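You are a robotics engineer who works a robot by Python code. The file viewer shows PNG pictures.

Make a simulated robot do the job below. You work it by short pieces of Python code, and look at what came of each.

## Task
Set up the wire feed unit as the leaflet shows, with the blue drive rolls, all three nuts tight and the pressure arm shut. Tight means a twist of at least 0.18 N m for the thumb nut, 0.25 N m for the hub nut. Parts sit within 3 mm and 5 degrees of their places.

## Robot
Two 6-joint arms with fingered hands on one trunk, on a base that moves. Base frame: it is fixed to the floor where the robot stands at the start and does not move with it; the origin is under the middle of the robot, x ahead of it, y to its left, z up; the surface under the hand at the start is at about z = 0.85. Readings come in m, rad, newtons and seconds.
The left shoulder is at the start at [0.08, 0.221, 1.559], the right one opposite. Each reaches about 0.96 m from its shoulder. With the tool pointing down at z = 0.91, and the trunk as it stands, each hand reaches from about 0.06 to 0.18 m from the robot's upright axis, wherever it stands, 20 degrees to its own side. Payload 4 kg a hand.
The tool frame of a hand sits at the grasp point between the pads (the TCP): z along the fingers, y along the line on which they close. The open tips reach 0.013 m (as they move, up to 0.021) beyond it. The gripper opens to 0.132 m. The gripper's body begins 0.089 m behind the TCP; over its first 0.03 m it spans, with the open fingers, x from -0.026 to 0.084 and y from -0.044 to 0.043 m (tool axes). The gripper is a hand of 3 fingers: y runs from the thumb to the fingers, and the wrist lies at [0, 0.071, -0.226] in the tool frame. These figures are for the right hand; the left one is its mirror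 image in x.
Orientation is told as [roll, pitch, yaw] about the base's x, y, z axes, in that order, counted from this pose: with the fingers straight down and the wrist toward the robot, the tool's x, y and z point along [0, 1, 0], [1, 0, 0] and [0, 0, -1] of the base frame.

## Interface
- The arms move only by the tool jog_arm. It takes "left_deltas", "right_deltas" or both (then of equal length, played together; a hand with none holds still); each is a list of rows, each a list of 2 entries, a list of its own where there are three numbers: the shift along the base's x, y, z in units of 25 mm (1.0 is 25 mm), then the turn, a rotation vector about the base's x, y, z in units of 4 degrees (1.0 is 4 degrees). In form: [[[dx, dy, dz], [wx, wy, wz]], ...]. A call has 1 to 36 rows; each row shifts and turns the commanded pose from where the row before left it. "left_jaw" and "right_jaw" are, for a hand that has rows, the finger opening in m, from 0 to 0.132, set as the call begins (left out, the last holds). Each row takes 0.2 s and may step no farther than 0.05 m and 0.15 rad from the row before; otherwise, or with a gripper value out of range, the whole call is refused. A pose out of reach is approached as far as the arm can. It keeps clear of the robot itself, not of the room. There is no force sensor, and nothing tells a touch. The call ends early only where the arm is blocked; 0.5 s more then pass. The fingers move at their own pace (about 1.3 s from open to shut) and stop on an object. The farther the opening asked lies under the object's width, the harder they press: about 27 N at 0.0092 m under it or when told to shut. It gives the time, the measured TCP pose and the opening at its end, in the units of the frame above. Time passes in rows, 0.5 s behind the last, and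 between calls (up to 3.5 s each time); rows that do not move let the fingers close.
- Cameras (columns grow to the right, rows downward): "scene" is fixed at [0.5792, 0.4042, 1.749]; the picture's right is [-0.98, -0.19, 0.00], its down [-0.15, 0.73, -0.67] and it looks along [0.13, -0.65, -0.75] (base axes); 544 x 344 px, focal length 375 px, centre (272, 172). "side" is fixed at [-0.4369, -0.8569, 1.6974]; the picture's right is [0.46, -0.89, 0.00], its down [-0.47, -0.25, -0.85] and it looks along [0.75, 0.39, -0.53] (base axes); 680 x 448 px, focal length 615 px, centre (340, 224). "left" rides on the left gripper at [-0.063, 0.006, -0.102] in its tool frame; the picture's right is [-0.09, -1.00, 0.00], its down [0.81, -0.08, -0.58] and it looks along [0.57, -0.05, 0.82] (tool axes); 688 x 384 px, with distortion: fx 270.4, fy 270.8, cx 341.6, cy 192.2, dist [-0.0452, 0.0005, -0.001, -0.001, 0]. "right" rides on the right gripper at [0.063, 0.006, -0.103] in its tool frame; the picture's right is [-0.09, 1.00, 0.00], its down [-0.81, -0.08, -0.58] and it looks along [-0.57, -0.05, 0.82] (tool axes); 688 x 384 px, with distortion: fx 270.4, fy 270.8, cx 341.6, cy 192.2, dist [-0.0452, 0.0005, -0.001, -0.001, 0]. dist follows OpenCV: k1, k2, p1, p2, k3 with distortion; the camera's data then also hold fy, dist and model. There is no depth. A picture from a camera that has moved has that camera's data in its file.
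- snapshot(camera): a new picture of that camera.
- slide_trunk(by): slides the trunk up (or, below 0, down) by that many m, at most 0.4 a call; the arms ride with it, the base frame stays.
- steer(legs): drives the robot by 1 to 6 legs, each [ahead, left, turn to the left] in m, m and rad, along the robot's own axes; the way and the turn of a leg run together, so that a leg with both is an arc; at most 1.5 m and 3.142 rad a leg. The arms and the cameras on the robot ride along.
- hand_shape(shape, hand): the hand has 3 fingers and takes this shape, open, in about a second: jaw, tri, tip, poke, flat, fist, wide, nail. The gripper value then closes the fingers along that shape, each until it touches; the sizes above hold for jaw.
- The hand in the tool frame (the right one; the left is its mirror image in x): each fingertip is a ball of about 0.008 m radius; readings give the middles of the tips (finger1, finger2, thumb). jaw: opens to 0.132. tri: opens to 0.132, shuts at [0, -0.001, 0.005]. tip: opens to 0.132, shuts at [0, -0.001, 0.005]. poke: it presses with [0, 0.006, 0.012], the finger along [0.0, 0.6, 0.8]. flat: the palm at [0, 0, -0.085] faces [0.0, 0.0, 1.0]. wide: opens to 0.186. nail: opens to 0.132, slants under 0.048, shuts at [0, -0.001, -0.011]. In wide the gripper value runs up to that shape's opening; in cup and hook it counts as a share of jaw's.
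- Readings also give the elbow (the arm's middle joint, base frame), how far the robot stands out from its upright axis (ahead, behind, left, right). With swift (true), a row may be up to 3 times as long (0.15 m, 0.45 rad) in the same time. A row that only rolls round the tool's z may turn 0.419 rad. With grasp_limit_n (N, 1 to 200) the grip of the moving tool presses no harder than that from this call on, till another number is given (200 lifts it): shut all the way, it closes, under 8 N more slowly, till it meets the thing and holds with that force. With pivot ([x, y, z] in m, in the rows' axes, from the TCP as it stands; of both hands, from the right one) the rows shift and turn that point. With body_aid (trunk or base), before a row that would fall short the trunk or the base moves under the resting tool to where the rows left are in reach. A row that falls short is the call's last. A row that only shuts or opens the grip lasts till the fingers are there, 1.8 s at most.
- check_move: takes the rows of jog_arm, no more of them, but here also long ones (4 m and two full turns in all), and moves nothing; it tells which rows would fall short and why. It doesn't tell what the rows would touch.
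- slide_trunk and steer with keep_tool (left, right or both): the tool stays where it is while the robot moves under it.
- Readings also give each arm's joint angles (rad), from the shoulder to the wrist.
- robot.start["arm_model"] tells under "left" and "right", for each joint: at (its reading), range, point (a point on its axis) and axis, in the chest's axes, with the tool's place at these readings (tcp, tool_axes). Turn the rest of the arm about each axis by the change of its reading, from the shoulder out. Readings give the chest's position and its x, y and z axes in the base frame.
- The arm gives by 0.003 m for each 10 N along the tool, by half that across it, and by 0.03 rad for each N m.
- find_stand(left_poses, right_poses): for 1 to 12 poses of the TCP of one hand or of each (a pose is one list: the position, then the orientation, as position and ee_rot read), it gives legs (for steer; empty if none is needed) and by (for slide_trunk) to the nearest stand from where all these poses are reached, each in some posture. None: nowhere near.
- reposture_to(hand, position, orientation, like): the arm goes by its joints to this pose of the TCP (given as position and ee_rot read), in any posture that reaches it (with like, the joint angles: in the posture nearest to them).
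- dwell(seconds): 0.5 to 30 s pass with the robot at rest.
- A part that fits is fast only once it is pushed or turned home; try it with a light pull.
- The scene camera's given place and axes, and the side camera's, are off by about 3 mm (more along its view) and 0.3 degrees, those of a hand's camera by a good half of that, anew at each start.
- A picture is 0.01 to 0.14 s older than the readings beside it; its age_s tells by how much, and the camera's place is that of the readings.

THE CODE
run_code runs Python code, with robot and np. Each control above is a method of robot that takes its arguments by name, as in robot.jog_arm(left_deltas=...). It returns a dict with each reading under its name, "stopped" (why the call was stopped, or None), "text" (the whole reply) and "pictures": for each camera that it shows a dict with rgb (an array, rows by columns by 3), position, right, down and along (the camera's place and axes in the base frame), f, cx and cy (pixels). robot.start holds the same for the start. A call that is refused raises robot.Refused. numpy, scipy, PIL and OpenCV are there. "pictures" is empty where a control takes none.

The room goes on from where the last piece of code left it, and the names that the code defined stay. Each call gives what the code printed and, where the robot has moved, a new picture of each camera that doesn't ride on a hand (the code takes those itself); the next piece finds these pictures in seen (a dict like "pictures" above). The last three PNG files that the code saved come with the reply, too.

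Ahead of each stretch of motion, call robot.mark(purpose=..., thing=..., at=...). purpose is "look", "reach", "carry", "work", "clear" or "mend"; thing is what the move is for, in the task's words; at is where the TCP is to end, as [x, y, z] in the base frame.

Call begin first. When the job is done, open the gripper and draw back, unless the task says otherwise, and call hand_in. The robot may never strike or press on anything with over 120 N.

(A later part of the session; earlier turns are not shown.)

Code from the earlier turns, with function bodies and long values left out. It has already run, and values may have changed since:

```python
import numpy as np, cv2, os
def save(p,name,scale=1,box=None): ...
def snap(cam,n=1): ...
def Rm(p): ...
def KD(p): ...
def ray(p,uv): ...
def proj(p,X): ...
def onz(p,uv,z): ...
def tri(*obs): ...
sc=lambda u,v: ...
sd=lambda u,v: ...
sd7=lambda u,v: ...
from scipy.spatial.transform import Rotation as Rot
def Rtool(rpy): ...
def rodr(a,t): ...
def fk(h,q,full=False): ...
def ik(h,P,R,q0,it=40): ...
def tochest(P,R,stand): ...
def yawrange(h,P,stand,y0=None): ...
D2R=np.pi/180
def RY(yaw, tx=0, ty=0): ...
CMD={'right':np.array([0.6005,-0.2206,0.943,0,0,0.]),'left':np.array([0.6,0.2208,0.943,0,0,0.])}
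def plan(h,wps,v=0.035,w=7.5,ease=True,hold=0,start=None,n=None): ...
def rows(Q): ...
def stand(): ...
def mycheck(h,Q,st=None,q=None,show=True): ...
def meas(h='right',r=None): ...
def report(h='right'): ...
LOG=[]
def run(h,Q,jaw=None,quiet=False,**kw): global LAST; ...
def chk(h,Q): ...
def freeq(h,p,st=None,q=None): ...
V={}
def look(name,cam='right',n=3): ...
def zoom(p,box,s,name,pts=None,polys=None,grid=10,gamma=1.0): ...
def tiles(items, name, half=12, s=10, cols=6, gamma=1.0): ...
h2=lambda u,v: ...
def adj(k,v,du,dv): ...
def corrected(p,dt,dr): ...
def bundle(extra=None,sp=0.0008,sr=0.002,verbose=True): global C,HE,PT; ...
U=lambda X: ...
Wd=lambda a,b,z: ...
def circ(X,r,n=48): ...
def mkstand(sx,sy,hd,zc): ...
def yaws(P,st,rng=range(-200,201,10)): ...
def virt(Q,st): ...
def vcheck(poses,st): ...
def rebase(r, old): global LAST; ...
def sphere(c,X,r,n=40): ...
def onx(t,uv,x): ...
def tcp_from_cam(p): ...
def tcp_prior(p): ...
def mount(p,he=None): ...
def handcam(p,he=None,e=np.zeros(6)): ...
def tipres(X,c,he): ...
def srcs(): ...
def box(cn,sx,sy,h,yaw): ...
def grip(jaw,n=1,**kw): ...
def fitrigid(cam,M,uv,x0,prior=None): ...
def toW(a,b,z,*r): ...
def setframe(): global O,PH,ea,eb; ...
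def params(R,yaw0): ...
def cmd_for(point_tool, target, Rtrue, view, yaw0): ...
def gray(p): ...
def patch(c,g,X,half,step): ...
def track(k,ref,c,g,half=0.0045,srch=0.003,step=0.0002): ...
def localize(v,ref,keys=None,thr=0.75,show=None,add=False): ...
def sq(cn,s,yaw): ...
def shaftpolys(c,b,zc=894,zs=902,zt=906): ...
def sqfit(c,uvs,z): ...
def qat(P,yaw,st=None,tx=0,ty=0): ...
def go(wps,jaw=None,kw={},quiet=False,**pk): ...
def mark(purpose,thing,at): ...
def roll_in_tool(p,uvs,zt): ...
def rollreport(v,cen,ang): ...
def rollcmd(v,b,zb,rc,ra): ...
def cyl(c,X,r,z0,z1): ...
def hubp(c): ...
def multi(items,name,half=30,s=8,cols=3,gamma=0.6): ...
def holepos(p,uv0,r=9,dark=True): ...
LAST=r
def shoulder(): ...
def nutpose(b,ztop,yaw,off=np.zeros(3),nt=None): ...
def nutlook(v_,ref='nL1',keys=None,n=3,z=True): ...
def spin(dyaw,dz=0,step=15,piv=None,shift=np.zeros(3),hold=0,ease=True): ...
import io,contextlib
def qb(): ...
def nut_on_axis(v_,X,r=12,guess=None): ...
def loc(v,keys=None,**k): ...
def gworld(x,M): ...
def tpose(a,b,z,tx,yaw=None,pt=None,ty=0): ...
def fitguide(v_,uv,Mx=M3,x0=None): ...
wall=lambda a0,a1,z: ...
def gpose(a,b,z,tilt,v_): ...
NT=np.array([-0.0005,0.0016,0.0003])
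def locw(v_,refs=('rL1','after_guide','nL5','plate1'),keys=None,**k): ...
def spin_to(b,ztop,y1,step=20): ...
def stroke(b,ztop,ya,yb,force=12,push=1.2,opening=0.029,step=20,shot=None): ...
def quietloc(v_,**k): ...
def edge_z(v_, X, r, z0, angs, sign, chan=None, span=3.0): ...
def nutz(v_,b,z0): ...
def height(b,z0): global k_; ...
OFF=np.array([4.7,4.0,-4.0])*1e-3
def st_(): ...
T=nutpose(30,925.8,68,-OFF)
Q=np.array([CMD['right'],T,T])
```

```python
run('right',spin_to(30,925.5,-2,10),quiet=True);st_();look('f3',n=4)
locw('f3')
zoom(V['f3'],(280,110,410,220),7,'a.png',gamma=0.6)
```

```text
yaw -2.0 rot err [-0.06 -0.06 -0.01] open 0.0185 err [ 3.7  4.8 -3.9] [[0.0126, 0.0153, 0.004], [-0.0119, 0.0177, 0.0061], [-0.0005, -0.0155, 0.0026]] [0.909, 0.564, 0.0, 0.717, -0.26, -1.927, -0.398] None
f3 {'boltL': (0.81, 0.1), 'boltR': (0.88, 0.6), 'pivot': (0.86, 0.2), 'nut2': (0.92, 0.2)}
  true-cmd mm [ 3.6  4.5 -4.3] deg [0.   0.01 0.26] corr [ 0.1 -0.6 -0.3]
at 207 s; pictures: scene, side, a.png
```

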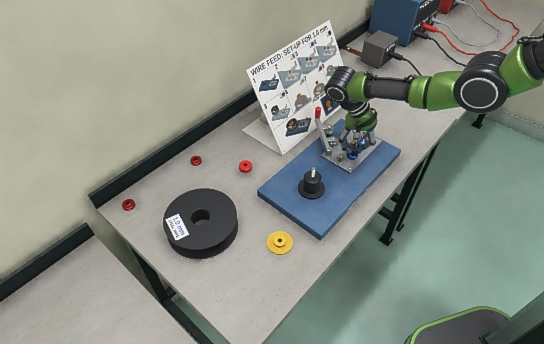

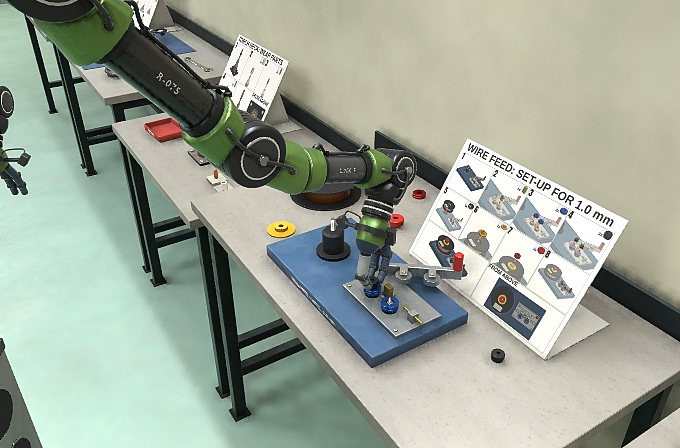

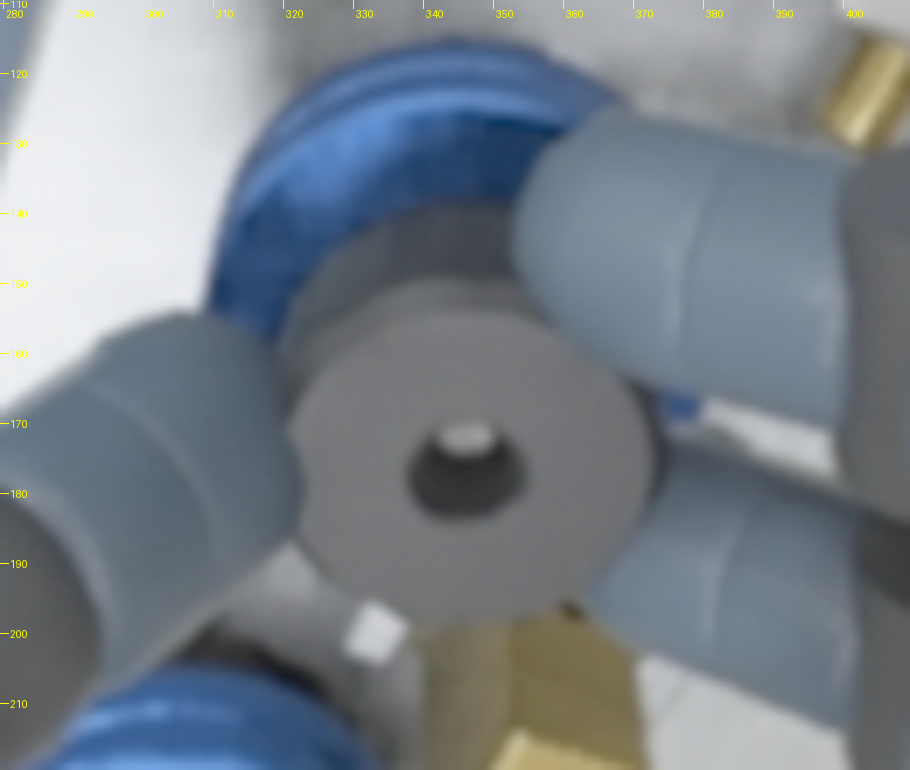

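```python
N2=PT['nut2'];print(N2,U(N2),PT['studR'],U(PT['studR']))
s0=stand()
for dz in (0,-0.04,-0.06,-0.08,-0.10,-0.12):
    st=(s0[0],s0[1],s0[2],s0[3]+dz)
    print(dz,[ (z,yaws(np.r_[N2[:2],z]-OFF,st)) for z in (0.866,0.91,0.97,1.03)])
for z in (0.926,0.937,0.96,1.0):
    print(z,yaws(Wd(0,-30,z*1e3)-OFF,s0))
for c,l in LOG:
    if abs(c[2]-0.87)<0.012 and l['right_opening']<0.05: print(c.round(4),l['right_opening'],l['time_s'])
for v in ('n1a','n1b','n1c','nL1','nL2','nL3','nL4','nL5','nL6'):
    print(v,V[v]['cmd'].round(4),U(C[v]['pose'][0]).round(1) if v in C else None)
save(V['n1b'],'a.png',1);save(V['n1c'],'b.png',1);save(V['nL2'],'c.png',1)
```

```text
[ 0.4634 -0.7294  0.8665] [ 117.2444 -220.6179  866.4739] [ 0.4591 -0.5057  0.9198] [ -0.0557 -29.9932 919.8069]
0 [(0.866, []), (0.91, []), (0.97, [[-200, -180], [80, 120]]), (1.03, [[-200, -150], [50, 120]])]
-0.04 [(0.866, []), (0.91, [[-200, -190], [90, 120]]), (0.97, [[-200, -160], [60, 120]]), (1.03, [[-200, -130], [30, 120]])]
-0.06 [(0.866, [[110, 120]]), (0.91, [[-200, -180], [80, 120]]), (0.97, [[-200, -150], [50, 120]]), (1.03, [[-200, -130], [20, 120]])]
-0.08 [(0.866, [[-200, -190], [90, 120]]), (0.91, [[-200, -170], [60, 120]]), (0.97, [[-200, -140], [40, 120]]), (1.03, [[-200, -120], [20, 120]])]
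-0.1 [(0.866, [[-200, -180], [80, 120]]), (0.91, [[-200, -160], [60, 120]]), (0.97, [[-200, -130], [30, 120]]), (1.03, [[-200, -110], [10, 120]])]
-0.12 [(0.866, [[-200, -170], [70, 120]]), (0.91, [[-200, -150], [50, 120]]), (0.97, [[-200, -130], [20, 120]]), (1.03, [[-200, -110], [0, 120]])]
0.926 [[-200, 140]]
0.937 [[-200, -70], [0, 140]]
0.96 [[-200, -90], [20, 130]]
1.0 [[-200, -100], [30, 130]]
[ 0.9388 -0.4812  0.881  89.5     0.      0.    ] 0.0354 14.8
[ 0.9388 -0.4812  0.881  89.5     0.      0.    ] 0.0078 16.5
[  0.6997  -0.0004   0.8644 187.7978   0.0118   0.1036] 0.0305 38.3
[  1.0409  -0.2545   0.8646 158.2728   0.1061  -0.0267] 0.0315 57.3
[  0.8881  -0.4338   0.8677 105.2587   0.1687   0.1131] 0.0356 73.1
[  0.889   -0.4323   0.8677 105.2587   0.1687   0.1131] 0.0356 73.9
[  0.889   -0.4323   0.8677 105.2587   0.1687   0.1131] 0.0172 75.4
n1a [  0.8899  -0.4305   0.902  105.       0.       0.    ] [334.3 256.8 901.1]
n1b [  0.8881  -0.4338   0.8677 105.2587   0.1687   0.1131] None
n1c [  0.889   -0.4323   0.8677 105.2587   0.1687   0.1131] None
nL1 [  0.4907  -0.4564   0.9463 130.       0.       0.    ] [  1.7  33.6 944.4]
nL2 [  0.4882  -0.4605   0.9396 130.       0.       0.    ] None
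nL3 [  0.4869  -0.4607   0.9346 130.       0.       0.    ] None
nL4 [  0.4871  -0.4604   0.9321 130.       0.       0.    ] None
nL5 [  0.485   -0.4569   0.9314 -30.       0.       0.    ] [ -1.   30.3 929.3]
nL6 [   0.4882   -0.4594    0.931  -190.        0.        0.    ] [  2.3  29.6 928.9]
at 207 s; pictures: a.png, b.png, c.png
```

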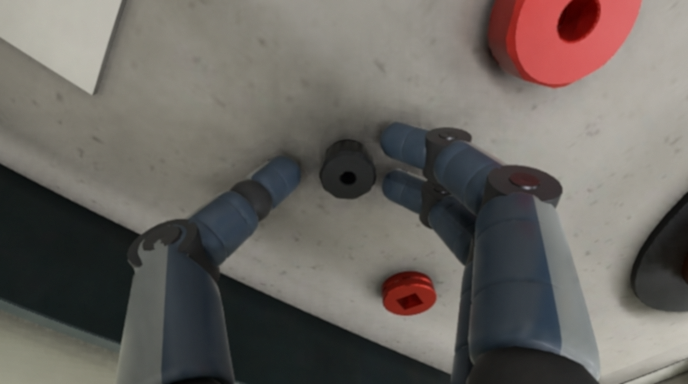

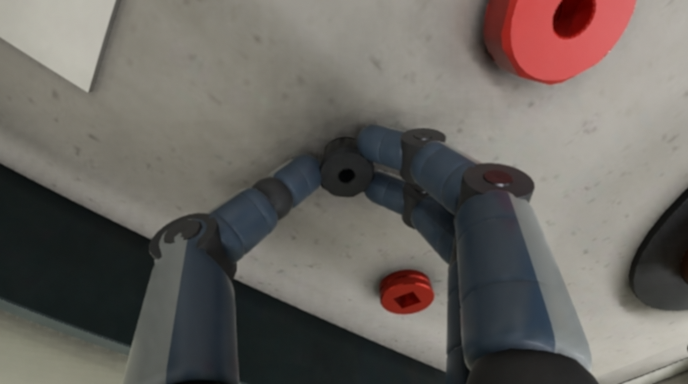

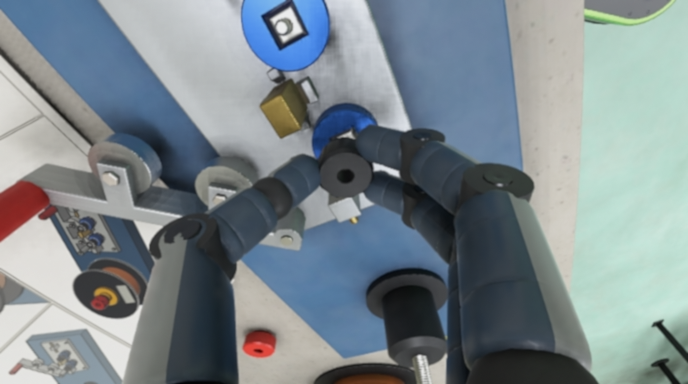

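```python
c0=CMD['right'].copy()
mark('clear','left thumb nut',Wd(0,30,950))
grip(0.034,quiet=True);st_()
T=np.r_[N2[:2]-(RY(100)@NT)[:2]-OFF[:2],0.990,100,0,0]
mark('reach','second thumb nut',np.r_[N2[:2],0.8665])
w1=nutpose(30,936,12,-OFF);w2=nutpose(30,952,32,-OFF);w3=np.r_[Wd(45,-90,985)-OFF,75,0,0]
go([w1,w2,w3,T],jaw=0.038,v=0.04,w=8)
r=robot.slide_trunk(by=-0.085);LAST=r
for h in CMD: CMD[h][2]-=0.085
report();look('n2a',n=3);save(V['n2a'],'a.png',2)
```

```text
yaw -2.0 rot err [-0.12 -0.05 -0.12] open 0.0344 err [ 4.4  3.2 -3.3] [[0.0116, 0.0249, 0.005], [-0.0114, 0.0245, 0.0055], [0.0011, -0.0259, 0.004]] [0.913, 0.569, 0.0, 0.712, -0.26, -1.925, -0.394] None
t 211.4 stopped None | cmd [  0.4585  -0.7351   0.99   100.       0.       0.    ] 
  err mm [ 4.   1.8 -2.4] deg [ 0.    0.   -0.08] open 0.0382 chest [-0.118, -0.0746, 1.5835] 
  q [1.319, 0.635, 0.0, 0.784, -0.473, -0.859, -2.363] tips [[0.0117, 0.0273, 0.0053], [-0.0113, 0.0273, 0.0064], [0.0, -0.0275, 0.0038]]
t 213.2 stopped None | cmd [  0.4585  -0.7351   0.905  100.       0.       0.    ] 
  err mm [ 3.4  1.3 -2.5] deg [-0.16 -0.09 -0.19] open 0.0382 chest [-0.1169, -0.0758, 1.4993] 
  q [1.319, 0.635, 0.0, 0.78, -0.475, -0.857, -2.358] tips [[0.0117, 0.0273, 0.0053], [-0.0113, 0.0273, 0.0064], [0.0, -0.0275, 0.0038]]
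at 213 s; pictures: scene, side, a.png
```

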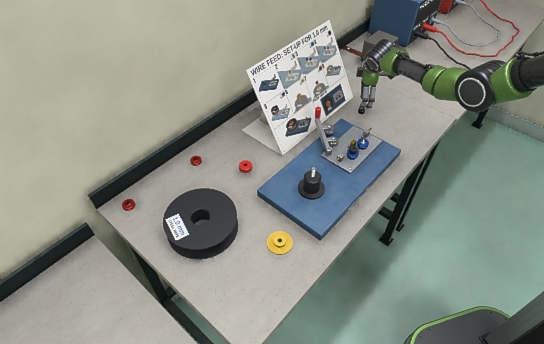

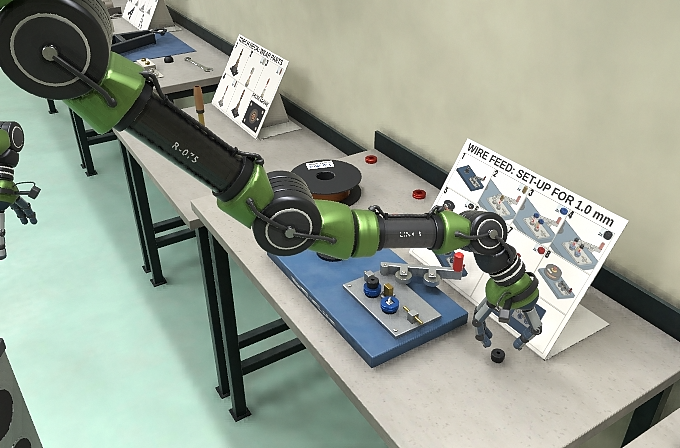

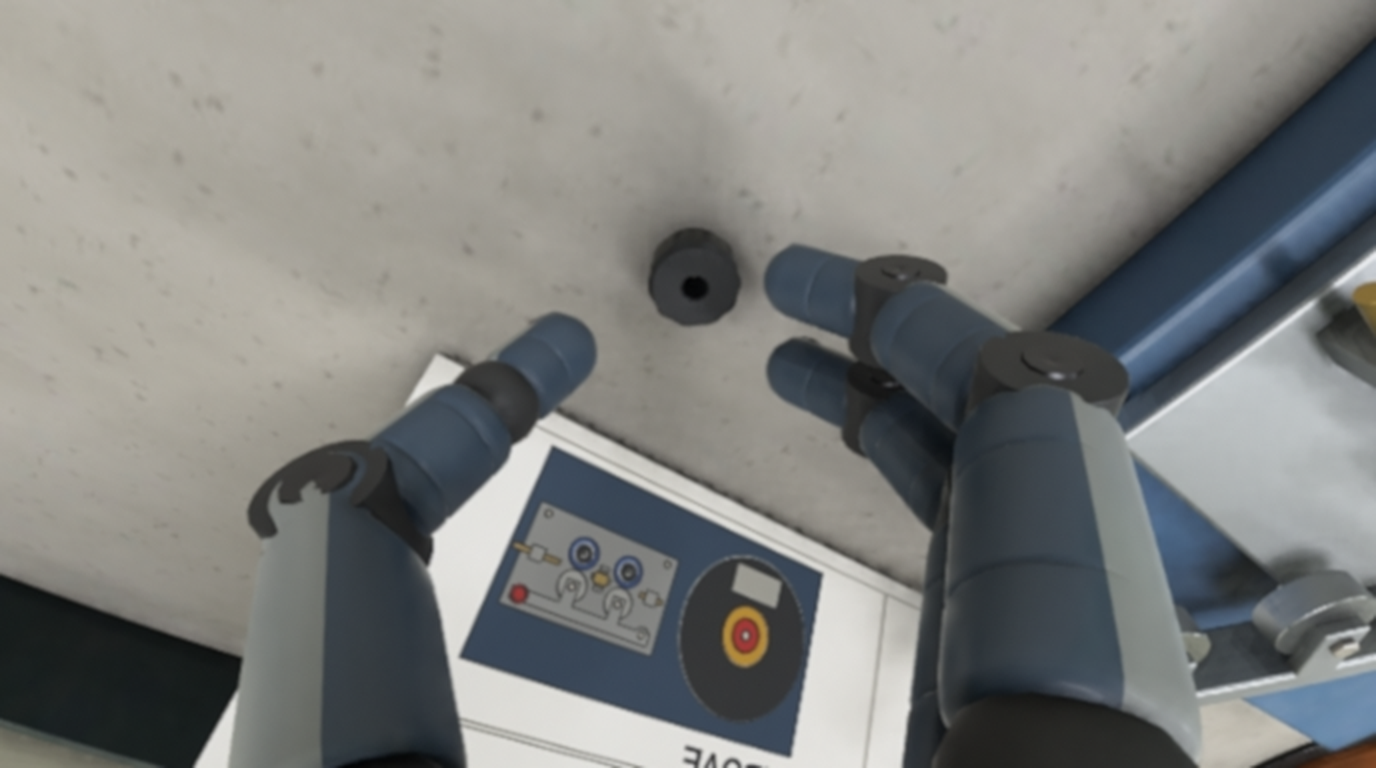

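```python
p=V['n2a'];C['n2a']=handcam(p);c=C['n2a'];P,R=c['pose']
uv=holepos(p,(347,143.5),r=9);print(uv)
X=onz(c,uv,0.8665);print(X,U(X),'tool',R.T@(X-P)*1e3,'true-cmd',(P-p['cmd'][:3])*1e3)
zoom(p,(310,105,390,175),10,'a.png',polys=[proj(c,circ(X,0.012))],gamma=0.5)
print(cmd_for(NT,X,RY(100),'n2a',100), CMD['right'])
```

```text
[347.1028 143.4396]
[ 0.4636 -0.7298  0.8665] [ 117.6524 -220.841   866.5   ] tool [-1.8497  3.4128 35.9747] true-cmd [ 3.8166  1.5933 -2.5279]
[  0.4596  -0.7331   0.8693 100.2212  -0.0375   0.1438] [  0.4585  -0.7351   0.905  100.       0.       0.    ]
at 213 s; pictures: a.png
```

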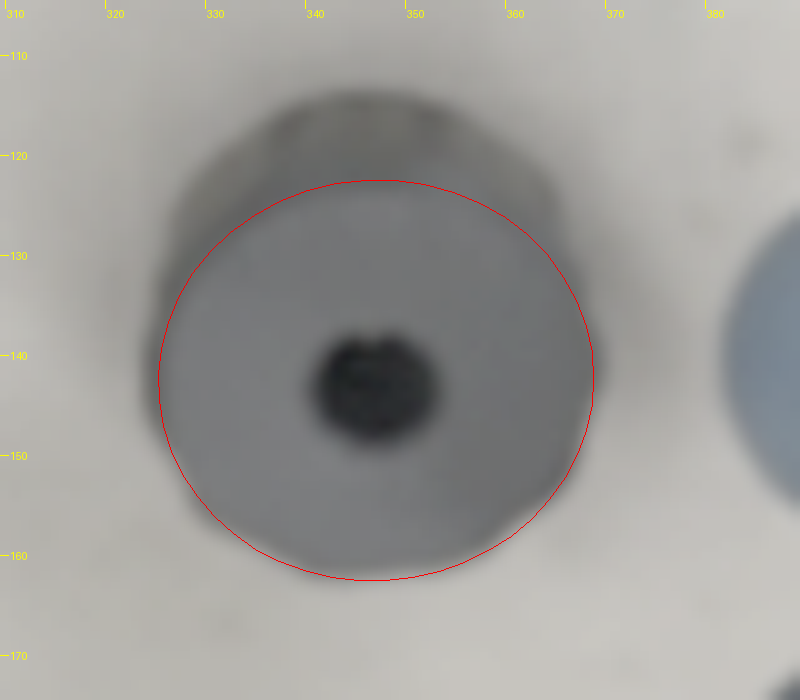

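```python
N2=X.copy()
T=cmd_for(NT,X,RY(100),'n2a',100)
go([T],v=0.014)
look('n2b',n=3);p=V['n2b'];m=mount(p)
uv=holepos(p,proj(m,NT),r=11);print(uv,proj(m,NT),'n1b',holepos(V['n1b'],(347,178),r=11),'n1c',holepos(V['n1c'],(346,176),r=11))
C['n2b']=handcam(p);c=C['n2b'];P,R=c['pose'];X=onz(c,uv,0.8665);print('tool',R.T@(X-P)*1e3)
save(p,'a.png',2,(172,60,516,290))
```

```text
t 214.6 stopped None | cmd [  0.4596  -0.7331   0.8693 100.2212  -0.0375   0.1438] 
  err mm [ 5.7 -0.  -3.4] deg [ 0.03 -0.08  0.05] open 0.0382 chest [-0.1165, -0.0758, 1.4993] 
  q [1.316, 0.719, 0.0, 0.517, -0.562, -0.7, -2.241] tips [[0.0117, 0.0273, 0.0053], [-0.0113, 0.0273, 0.0064], [0.0, -0.0275, 0.0038]]
[348.0749 173.5875] [344.1647 175.5942] n1b [347.7117 177.762 ] n1c [346.1267 175.3272]
tool [ 0.7839  3.4186 -0.4042]
at 215 s; pictures: scene, side, a.png
```

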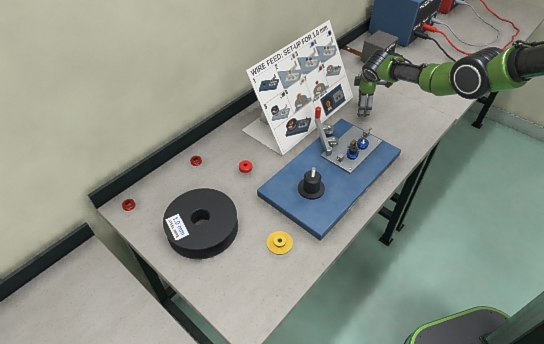

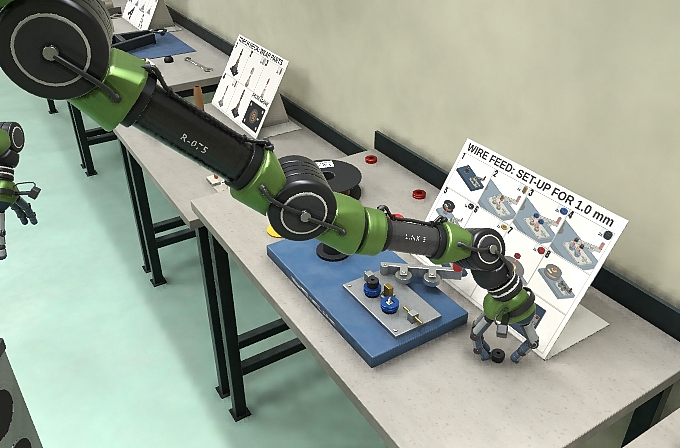

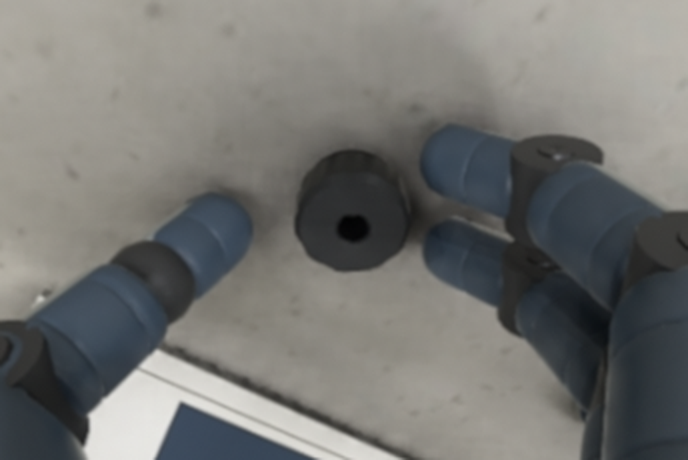

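```python
c0=CMD['right'].copy();T=c0.copy();T[:3]+=R@np.array([1.0,1.3,-0.6])*1e-3
run('right',np.array([c0,T,T]),jaw=0.0,grasp_limit_n=12,quiet=True);grip(0.0,grasp_limit_n=12)
look('n2c',n=3);p=V['n2c'];m=mount(p);print(holepos(p,proj(m,NT),r=11))
save(p,'a.png',2,(172,60,516,290))
```

```text
t 216.2 stopped None | cmd [  0.4584  -0.732    0.8699 100.2212  -0.0375   0.1438] 
  err mm [ 4.9  0.7 -2.5] deg [ 0.06 -0.19  0.05] open 0.0174 chest [-0.1165, -0.0758, 1.4993] 
  q [1.316, 0.698, 0.0, 0.559, -0.548, -0.717, -2.258] tips [[0.0114, 0.0158, 0.005], [-0.0126, 0.0146, 0.0053], [0.0005, -0.0179, 0.0037]]
[341.579  176.4851]
at 216 s; pictures: scene, side, a.png
```

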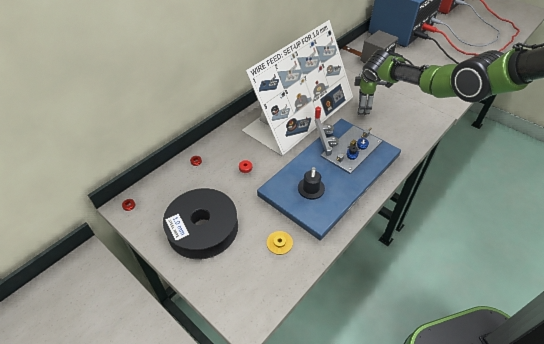

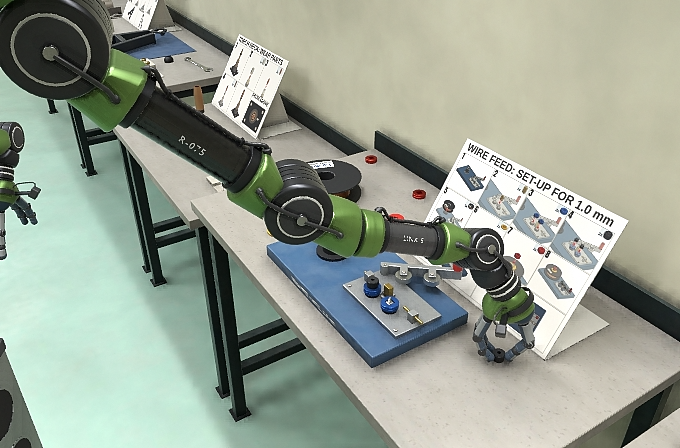

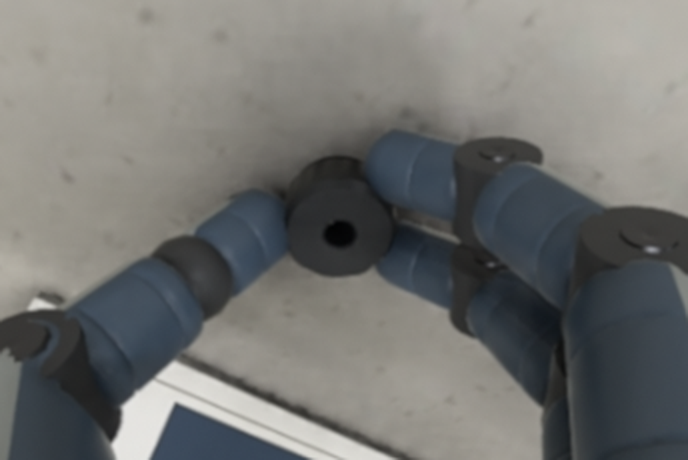

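```python
p=V['n2c'];C['n2c']=handcam(p);c=C['n2c'];P,R=c['pose'];uv=holepos(p,proj(mount(p),NT),r=11)
NT2=R.T@(onz(c,uv,0.8665)-P);print('NT2',NT2*1e3)
mark('carry','second thumb nut',Wd(0,-30,931))
r=robot.slide_trunk(by=0.085);LAST=r
for h in CMD: CMD[h][2]+=0.085
report();look('n2d',n=2);print(holepos(V['n2d'],uv,r=11))
OFF=np.array([4.5,2.5,-3.0])*1e-3
for tx in (-8,8):
    wps=[np.r_[Wd(75,-170,952)-OFF,50,tx*0.4,0],np.r_[Wd(30,-100,950)-OFF,-25,tx,0],nutpose(-30,946,-80,-OFF,NT2)]
    Q=plan('right',wps,v=0.035,w=8.3);print(tx,len(Q));mycheck('right',Q)
```

```text
NT2 [-1.0574  0.4032  0.6406]
t 217.6 stopped None | cmd [  0.4584  -0.732    0.9549 100.2212  -0.0375   0.1438] 
  err mm [ 4.9  2.  -2.7] deg [ 0.06 -0.19 -0.07] open 0.0172 chest [-0.1172, -0.0764, 1.5852] 
  q [1.318, 0.695, 0.0, 0.564, -0.546, -0.719, -2.26] tips [[0.0114, 0.0158, 0.005], [-0.0126, 0.0146, 0.0053], [0.0005, -0.0179, 0.0037]]
[341.4841 176.4461]
-8 24
[  0.458  -0.732   0.955 100.221  -0.038   0.144] [ 1.32  0.68  0.    0.58 -0.55 -0.73 -2.27] 0.0000
[ 0.457 -0.726  0.955 96.111 -0.295  0.127] [ 1.31  0.67  0.    0.6  -0.58 -0.78 -2.19] 0.0000
[ 0.455 -0.715  0.955 87.891 -0.81   0.094] [ 1.29  0.66  0.    0.62 -0.64 -0.88 -2.03] 0.0000
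[ 0.453 -0.704  0.955 79.671 -1.326  0.063] [ 1.27  0.66  0.    0.63 -0.67 -0.98 -1.88] 0.0000
[ 0.451 -0.694  0.955 71.451 -1.844  0.035] [ 1.25  0.66  0.    0.64 -0.69 -1.08 -1.75] 0.0000
[ 0.45  -0.683  0.955 63.23  -2.362  0.014] [ 1.24  0.66  0.    0.63 -0.69 -1.18 -1.62] 0.0000
[ 0.449 -0.673  0.955 55.011 -2.882  0.002] [ 1.23  0.67  0.    0.62 -0.68 -1.27 -1.5 ] 0.0000
[ 0.448 -0.663  0.955 46.791 -3.412  0.   ] [ 1.22  0.67  0.    0.61 -0.66 -1.36 -1.38] 0.0000
[ 0.447 -0.654  0.955 38.577 -4.02   0.   ] [ 1.21  0.68  0.    0.61 -0.63 -1.44 -1.27] 0.0000
[ 0.447 -0.645  0.955 30.368 -4.692  0.   ] [ 1.21  0.68  0.    0.61 -0.59 -1.51 -1.15] 0.0000
[ 0.446 -0.636  0.955 22.161 -5.389  0.   ] [ 1.21  0.67  0.    0.62 -0.54 -1.59 -1.04] 0.0000
[ 0.446 -0.627  0.954 13.954 -6.074  0.   ] [ 1.21  0.66  0.    0.64 -0.48 -1.66 -0.92] 0.0000
[ 0.446 -0.618  0.954  5.742 -6.71   0.   ] [ 1.21  0.65  0.    0.66 -0.42 -1.72 -0.8 ] 0.0000
[ 0.445 -0.61   0.954 -2.476 -7.259  0.   ] [ 1.21  0.63  0.    0.7  -0.36 -1.78 -0.67] 0.0000
[  0.445  -0.601   0.954 -10.702  -7.681   0.   ] [ 1.21  0.61  0.    0.74 -0.29 -1.83 -0.54] 0.0000
[  0.445  -0.591   0.953 -18.934  -7.939   0.   ] [ 1.2   0.58  0.    0.78 -0.22 -1.88 -0.4 ] 0.0000
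[  0.445  -0.581   0.953 -27.17   -7.983   0.   ] [ 1.2   0.56  0.    0.82 -0.14 -1.92 -0.25] 0.0000
[  0.445  -0.571   0.953 -35.398  -7.627   0.   ] [ 1.19  0.54  0.    0.84 -0.06 -1.95 -0.1 ] 0.0000
[  0.447  -0.56    0.952 -43.597  -6.857   0.   ] [ 1.19  0.53  0.    0.86  0.03 -1.97  0.06] 0.0000
[  0.448  -0.549   0.952 -51.757  -5.739   0.   ] [ 1.18  0.52  0.    0.87  0.12 -1.98  0.22] 0.0000
[  0.45   -0.537   0.951 -59.873  -4.338   0.   ] [ 1.18  0.52  0.    0.88  0.22 -1.98  0.38] 0.0000
[  0.452  -0.525   0.951 -67.948  -2.716   0.   ] [ 1.18  0.51  0.    0.89  0.31 -1.97  0.53] 0.0000
[  0.454  -0.514   0.95  -75.989  -0.934   0.   ] [ 1.18  0.49  0.    0.9   0.41 -1.95  0.67] 0.0000
[  0.456  -0.508   0.95  -80.      0.      0.   ] [ 1.18  0.48  0.    0.92  0.45 -1.93  0.74] 0.0000
8 24
[  0.458  -0.732   0.955 100.221  -0.038   0.144] [ 1.32  0.68  0.    0.58 -0.55 -0.73 -2.27] 0.0000
[ 0.457 -0.726  0.955 96.111  0.228  0.127] [ 1.31  0.67  0.    0.61 -0.59 -0.78 -2.18] 0.0000
[ 0.455 -0.715  0.955 87.892  0.759  0.094] [ 1.28  0.64  0.    0.65 -0.67 -0.88 -2.01] 0.0000
[ 0.453 -0.704  0.955 79.673  1.29   0.063] [ 1.25  0.63  0.    0.67 -0.72 -0.99 -1.85] 0.0000
[ 0.451 -0.694  0.955 71.453  1.82   0.035] [ 1.23  0.63  0.    0.67 -0.76 -1.09 -1.7 ] 0.0000
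[ 0.45  -0.683  0.955 63.233  2.349  0.014] [ 1.21  0.65  0.    0.64 -0.78 -1.19 -1.56] 0.0000
[ 0.449 -0.673  0.955 55.014  2.878  0.002] [ 1.19  0.67  0.    0.6  -0.79 -1.29 -1.43] 0.0000
[ 0.448 -0.663  0.955 46.795  3.414  0.   ] [ 1.17  0.71  0.    0.52 -0.78 -1.37 -1.29] 0.0001
[ 0.447 -0.654  0.955 38.581  4.027  0.   ] [ 1.16  0.77  0.    0.41 -0.76 -1.43 -1.14] 0.0002
[ 0.447 -0.645  0.955 30.372  4.7    0.   ] [ 1.15  0.88  0.    0.17 -0.72 -1.44 -0.95] 0.0025
[ 0.446 -0.636  0.955 22.165  5.398  0.   ] [ 1.15  0.9   0.    0.14 -0.66 -1.52 -0.85] 0.0125
[ 0.446 -0.627  0.954 13.957  6.082  0.   ] [ 1.14  0.9   0.    0.14 -0.59 -1.61 -0.75] 0.0235
[ 0.446 -0.619  0.954  5.744  6.716  0.   ] [ 1.15  0.91  0.    0.14 -0.52 -1.68 -0.64] 0.0289
[ 0.445 -0.61   0.954 -2.474  7.262  0.   ] [ 1.15  0.91  0.    0.14 -0.44 -1.75 -0.53] 0.0332
[  0.445  -0.601   0.954 -10.7     7.683   0.   ] [ 1.16  0.91  0.    0.14 -0.35 -1.8  -0.42] 0.0360
[  0.445  -0.591   0.953 -18.932   7.939   0.   ] [ 1.17  0.91  0.    0.14 -0.26 -1.83 -0.31] 0.0330
[  0.445  -0.581   0.953 -27.168   7.983   0.   ] [ 1.18  0.91  0.    0.14 -0.17 -1.85 -0.19] 0.0311
[  0.445  -0.571   0.953 -35.396   7.627   0.   ] [ 1.19  0.9   0.    0.14 -0.06 -1.86 -0.07] 0.0286
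[  0.447  -0.56    0.952 -43.596   6.857   0.   ] [ 1.19  0.9   0.    0.14  0.04 -1.86  0.05] 0.0221
[  0.448  -0.549   0.952 -51.756   5.739   0.   ] [ 1.2   0.91  0.    0.1   0.14 -1.8   0.17] 0.0058
[  0.45   -0.537   0.951 -59.872   4.338   0.   ] [ 1.18  2.16  0.    0.03  1.9  -2.01 -3.  ] 1.1199
[  0.452  -0.525   0.951 -67.948   2.717   0.   ] [ 1.28  2.16  0.    0.03  1.68 -1.6  -3.  ] 1.1966
[  0.454  -0.514   0.95  -75.989   0.934   0.   ] [ 1.29  2.16  0.    0.03  1.59 -1.44 -3.  ] 1.1997
[  0.456  -0.508   0.95  -80.      0.      0.   ] [ 1.28  2.16  0.    0.03  1.39 -1.35 -3.  ] 1.1782
at 218 s; pictures: scene, side
```

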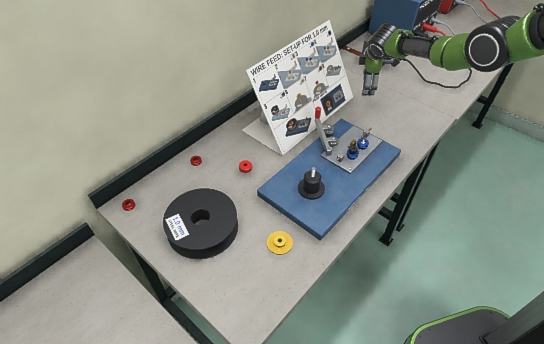

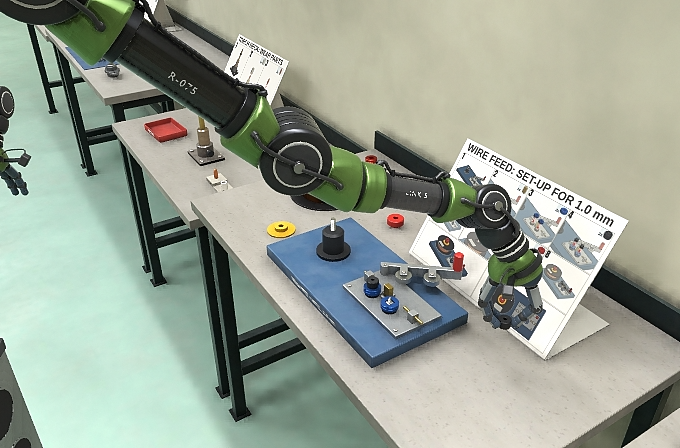

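```python
tx=-9
wps=[np.r_[Wd(75,-170,952)-OFF,50,tx*0.4,0],np.r_[Wd(30,-100,950)-OFF,-25,tx,0],nutpose(-30,944,-80,-OFF,NT2)]
go(wps,v=0.035,w=8.3)
look('nR1',n=4);save(V['nR1'],'a.png',2)
print(PT.keys())
locw('nR1',refs=('rR1','rL1','after_guide','nL5','plate1'))
```

```text
t 223.2 stopped None | cmd [  0.4556  -0.5076   0.9476 -80.       0.       0.    ] 
  err mm [ 4.1  1.4 -3.2] deg [ 0.05  0.07 -0.04] open 0.0172 chest [-0.1177, -0.0739, 1.5846] 
  q [1.18, 0.494, 0.0, 0.894, 0.461, -1.918, 0.745] tips [[0.0114, 0.0158, 0.005], [-0.0126, 0.0146, 0.0053], [0.0005, -0.0179, 0.0037]]
dict_keys(['boltR', 'boltL', 'plFL', 'plFR', 'baFL', 'knob', 'pivot', 'pinA', 'pinB', 'studR', 'studL', 'hub', 'hubnut', 'nut1', 'nut2', 'yellow', 'spool', 'lfBL', 'lfTL', 'lfTR', 'red1', 'blue1', 'red2', 'blue2', 'corner2', 'corner3', 'guideTop', 'foot', 'wallF', 'wallR', 'wallL', 'wallBb', 'inTop', 'tubeOut', 'tubeIn'])
nR1 {'boltL': (0.75, 1.1), 'plFL': (0.98, 0.5)}
  true-cmd mm [ 3.7  1.2 -3.8] deg [ 0.01  0.05 -0.05] corr [-0.1  0.1 -0.1]
at 223 s; pictures: scene, side, a.png
```

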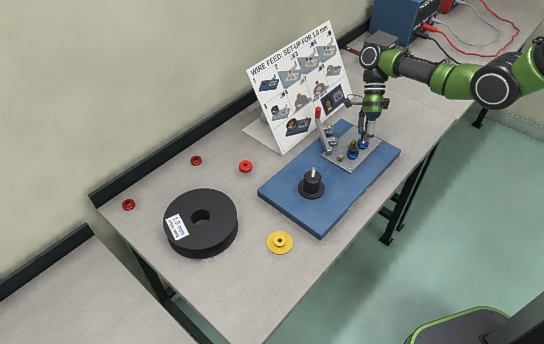

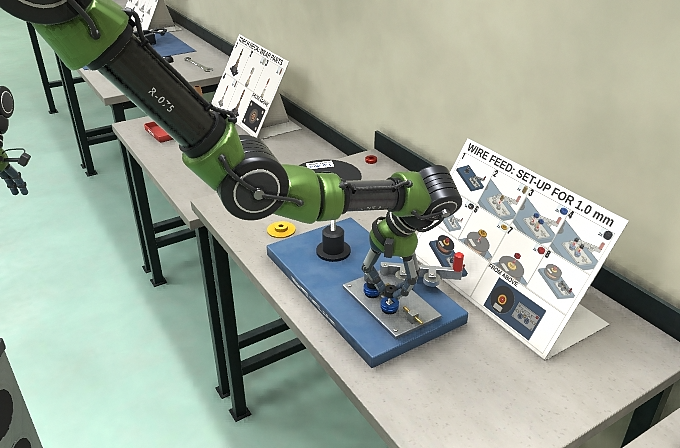

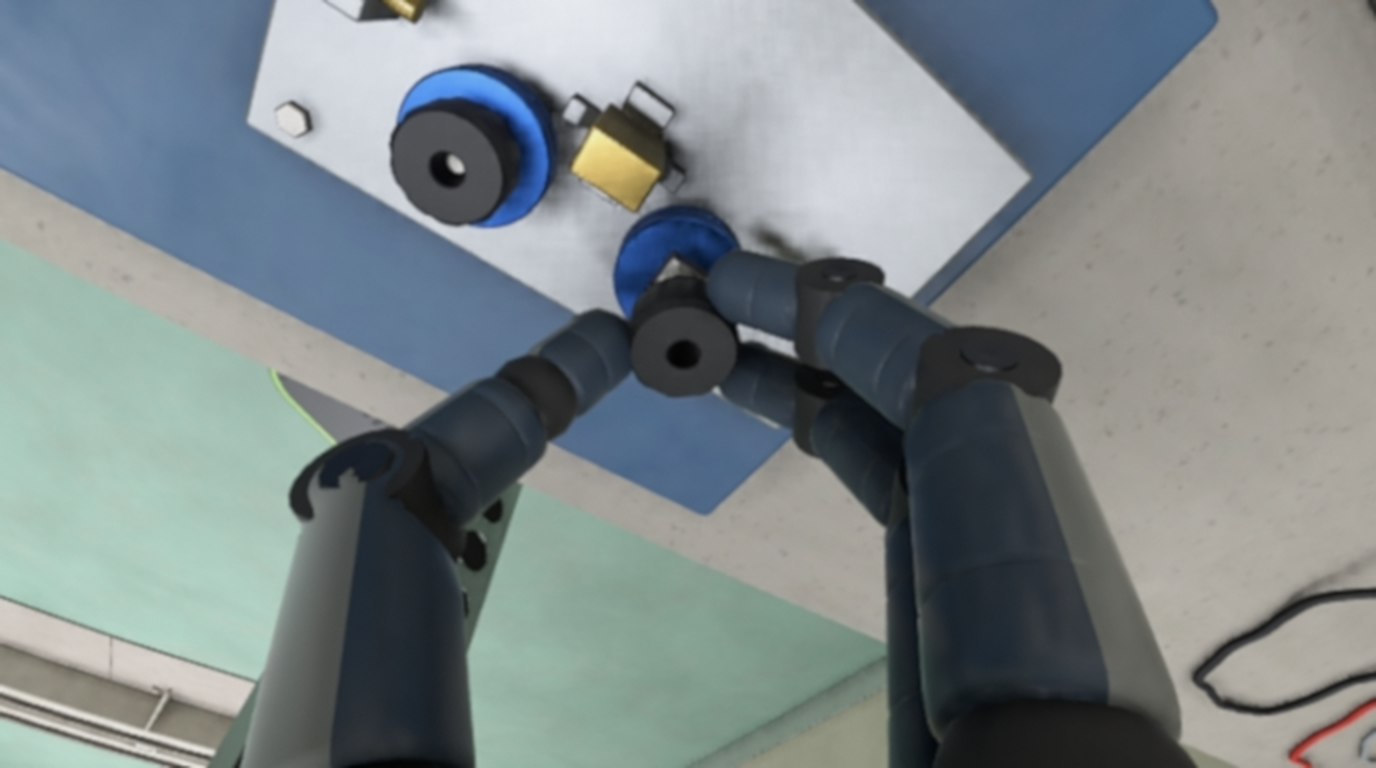

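```python
c=C['nR1'];p=V['nR1'];P,R=c['pose']
print('nut top U',U(P+R@NT2),holepos(p,proj(mount(p),NT2),r=11),proj(mount(p),NT2))
polys=[proj(c,circ(Wd(0,-30,909),0.018)),proj(c,circ(Wd(0,30,909),0.018)),proj(c,circ(Wd(0,30,926.3),0.012)),proj(c,circ(Wd(0,-30,897),0.018)),proj(c,circ(Wd(0,30,897),0.018)),proj(c,np.array([Wd(14,-9,918),Wd(26,-9,918),Wd(26,9,918),Wd(14,9,918),Wd(14,-9,918)]))]
zoom(p,(180,20,400,210),6,'a.png',polys=polys,pts=[proj(c,Wd(0,30,919.5)),proj(c,Wd(0,30,926.3)),proj(c,Wd(0,-30,919.5))],gamma=0.6)
print({k:U(PT[k]).round(1) for k in PT})
```

```text
nut top U [ -0.0142 -31.5637 943.1873] [341.1239 176.9028] [341.579  176.4851]
{'boltR': array([-26. , -87.2, 891.5]), 'boltL': array([-26. ,  76.8, 891.6]), 'plFL': array([-35.5,  88.8, 888.2]), 'plFR': array([-35. , -98.5, 889.1]), 'baFL': array([-100. ,  323.1,  877.6]), 'knob': array([180.9, -25.1, 953.3]), 'pivot': array([ 60.8,  70.8, 917. ]), 'pinA': array([ 77.6,  27.2, 917.7]), 'pinB': array([123.5, -11.2, 917.9]), 'studR': array([ -0.1, -30. , 919.8]), 'studL': array([  0.1,  30. , 919.5]), 'hub': array([ 18.7, 214.8, 971. ]), 'hubnut': array([238.9, 269.1, 871.4]), 'nut1': array([333.3, 254.5, 866.8]), 'nut2': array([ 117.2, -220.6,  866.5]), 'yellow': array([-21.2, 401.3, 865.1]), 'spool': array([173.3, 508.5, 903.9]), 'lfBL': array([187.9, 146.5, 854.1]), 'lfTL': array([ 336.9,  146.8, 1116.7]), 'lfTR': array([ 339.3, -272.7, 1116.1]), 'red1': array([394.3, 602.8, 862.2]), 'blue1': array([373. , 482.9, 861.9]), 'red2': array([383. , 353.4, 862.6]), 'blue2': array([-49.7, 528.1, 862.7]), 'corner2': array([136.7, 324. , 878.7]), 'corner3': array([ -98.8, -112.3,  879.2]), 'guideTop': array([399.8, 236.4, 880.3]), 'foot': array([379.2, 147.3, 851.9]), 'wallF': array([  7.7,  -0.1, 895.6]),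 'wallR': array([ 18.9, -14.9, 896.2]), 'wallL': array([ 18.8,  14.7, 896.2]), 'wallBb': array([ 25.7,  -0.1, 889.7]), 'inTop': array([ 18.6,  68.9, 910.2]), 'tubeOut': array([ 19. , -52.9, 903.6]), 'tubeIn': array([ 18.3,  52.7, 904.5])}
at 223 s; pictures: a.png
```

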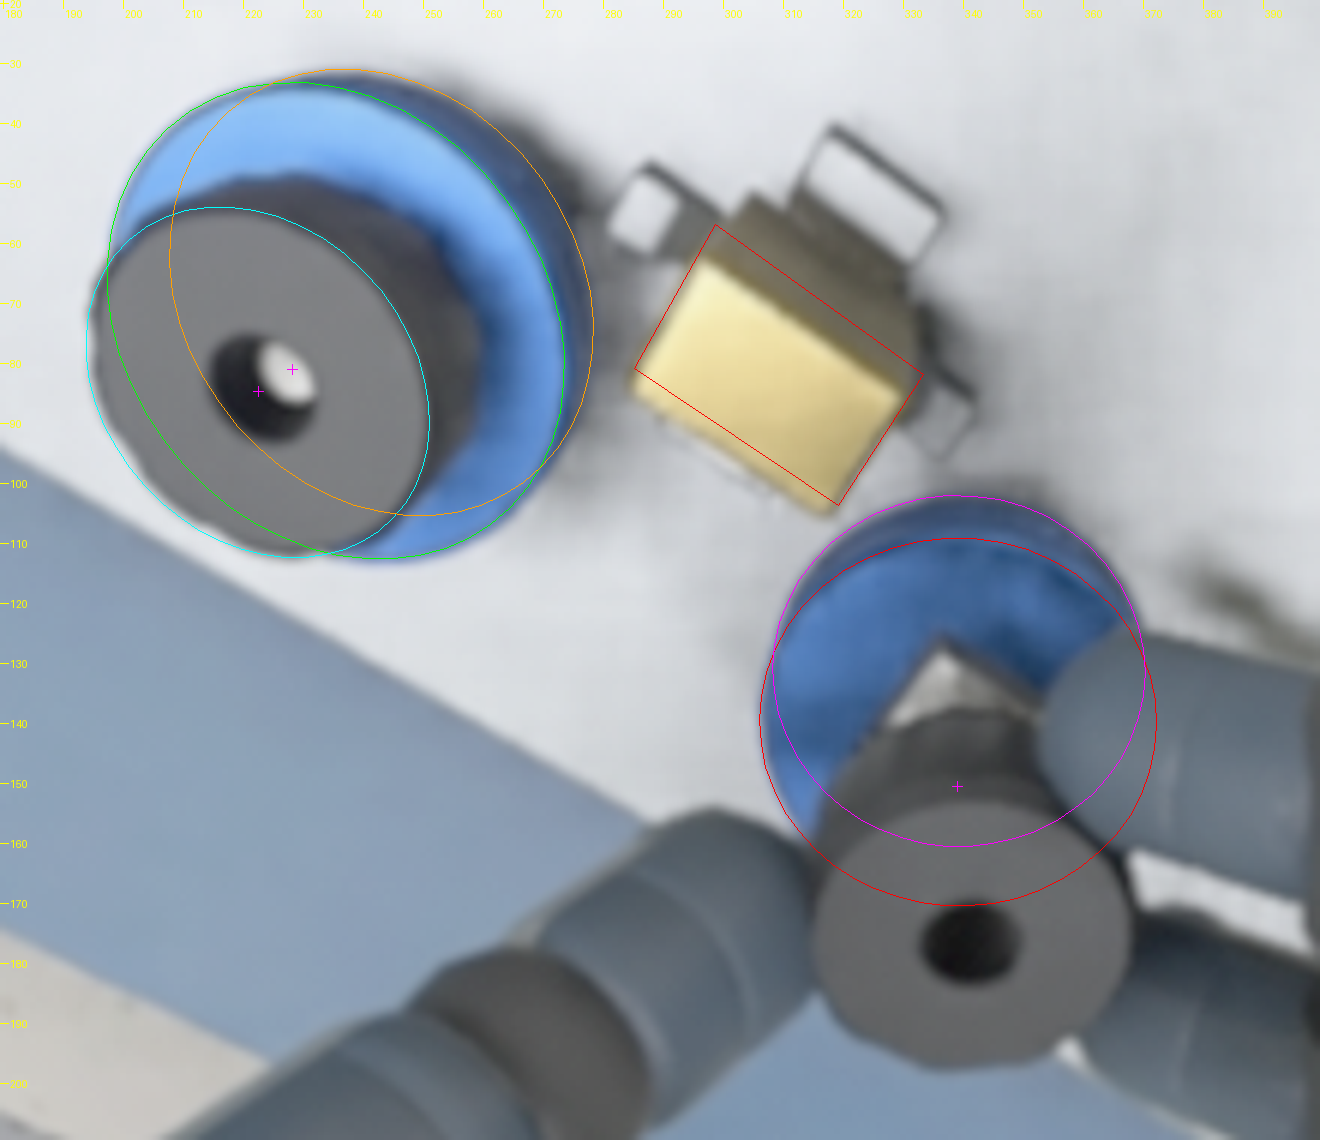

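```python
T=cmd_for(NT2,Wd(0,-30,937.5),RY(-80),'nR1',-80)
go([T],v=0.004,hold=1)
look('nR2',n=4)
RF=('rR1','rL1','after_guide','nL5','plate1')
# new landmarks for this side of the unit, taken from the view just checked
for k,X in (('nutLhole',Wd(0,30,926.3)),):
    pass
locw('nR2',refs=RF,thr=0.7)
c=C['nR2'];p=V['nR2'];P,R=c['pose'];print('nut top U',U(P+R@NT2),holepos(p,proj(mount(p),NT2),r=11))
def ovR(v,name):
    c=C[v];p=V[v]
    polys=[proj(c,circ(Wd(0,-30,909),0.018)),proj(c,circ(Wd(0,30,909),0.018)),proj(c,circ(Wd(0,30,926.3),0.012)),proj(c,circ(Wd(0,-30,897),0.018)),proj(c,circ(Wd(0,30,897),0.018)),proj(c,np.array([Wd(12.5,-9,918),Wd(24.5,-9,918),Wd(24.5,9,918),Wd(12.5,9,918),Wd(12.5,-9,918)]))]
    zoom(p,(180,20,400,210),6,name,polys=polys,pts=[proj(c,Wd(0,30,919.5)),proj(c,Wd(0,30,926.3)),proj(c,Wd(0,-30,919.5))],gamma=0.6)
ovR('nR2','a.png')
```

```text
t 224.2 stopped None | cmd [  0.4564  -0.5063   0.942  -79.9518  -0.0183   0.0521] 
  err mm [ 3.9  0.2 -2.6] deg [ 0.06  0.12 -0.09] open 0.0172 chest [-0.1173, -0.0741, 1.5846] 
  q [1.178, 0.501, 0.0, 0.869, 0.457, -1.901, 0.738] tips [[0.0114, 0.0158, 0.005], [-0.0126, 0.0146, 0.0053], [0.0005, -0.0179, 0.0037]]
nR2 {'boltL': (0.75, 1.5), 'plFR': (0.95, 0.0), 'plFL': (0.98, 0.6), 'studR': (0.77, 4.3)}
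  true-cmd mm [ 4.9 -0.3 -2.4] deg [-0.02  0.08 -0.11] corr [ 0.8 -0.8  0.7]
nut top U [  1.8039 -30.6572 938.9241] [341.1387 176.9054]
at 224 s; pictures: scene, side, a.png
```

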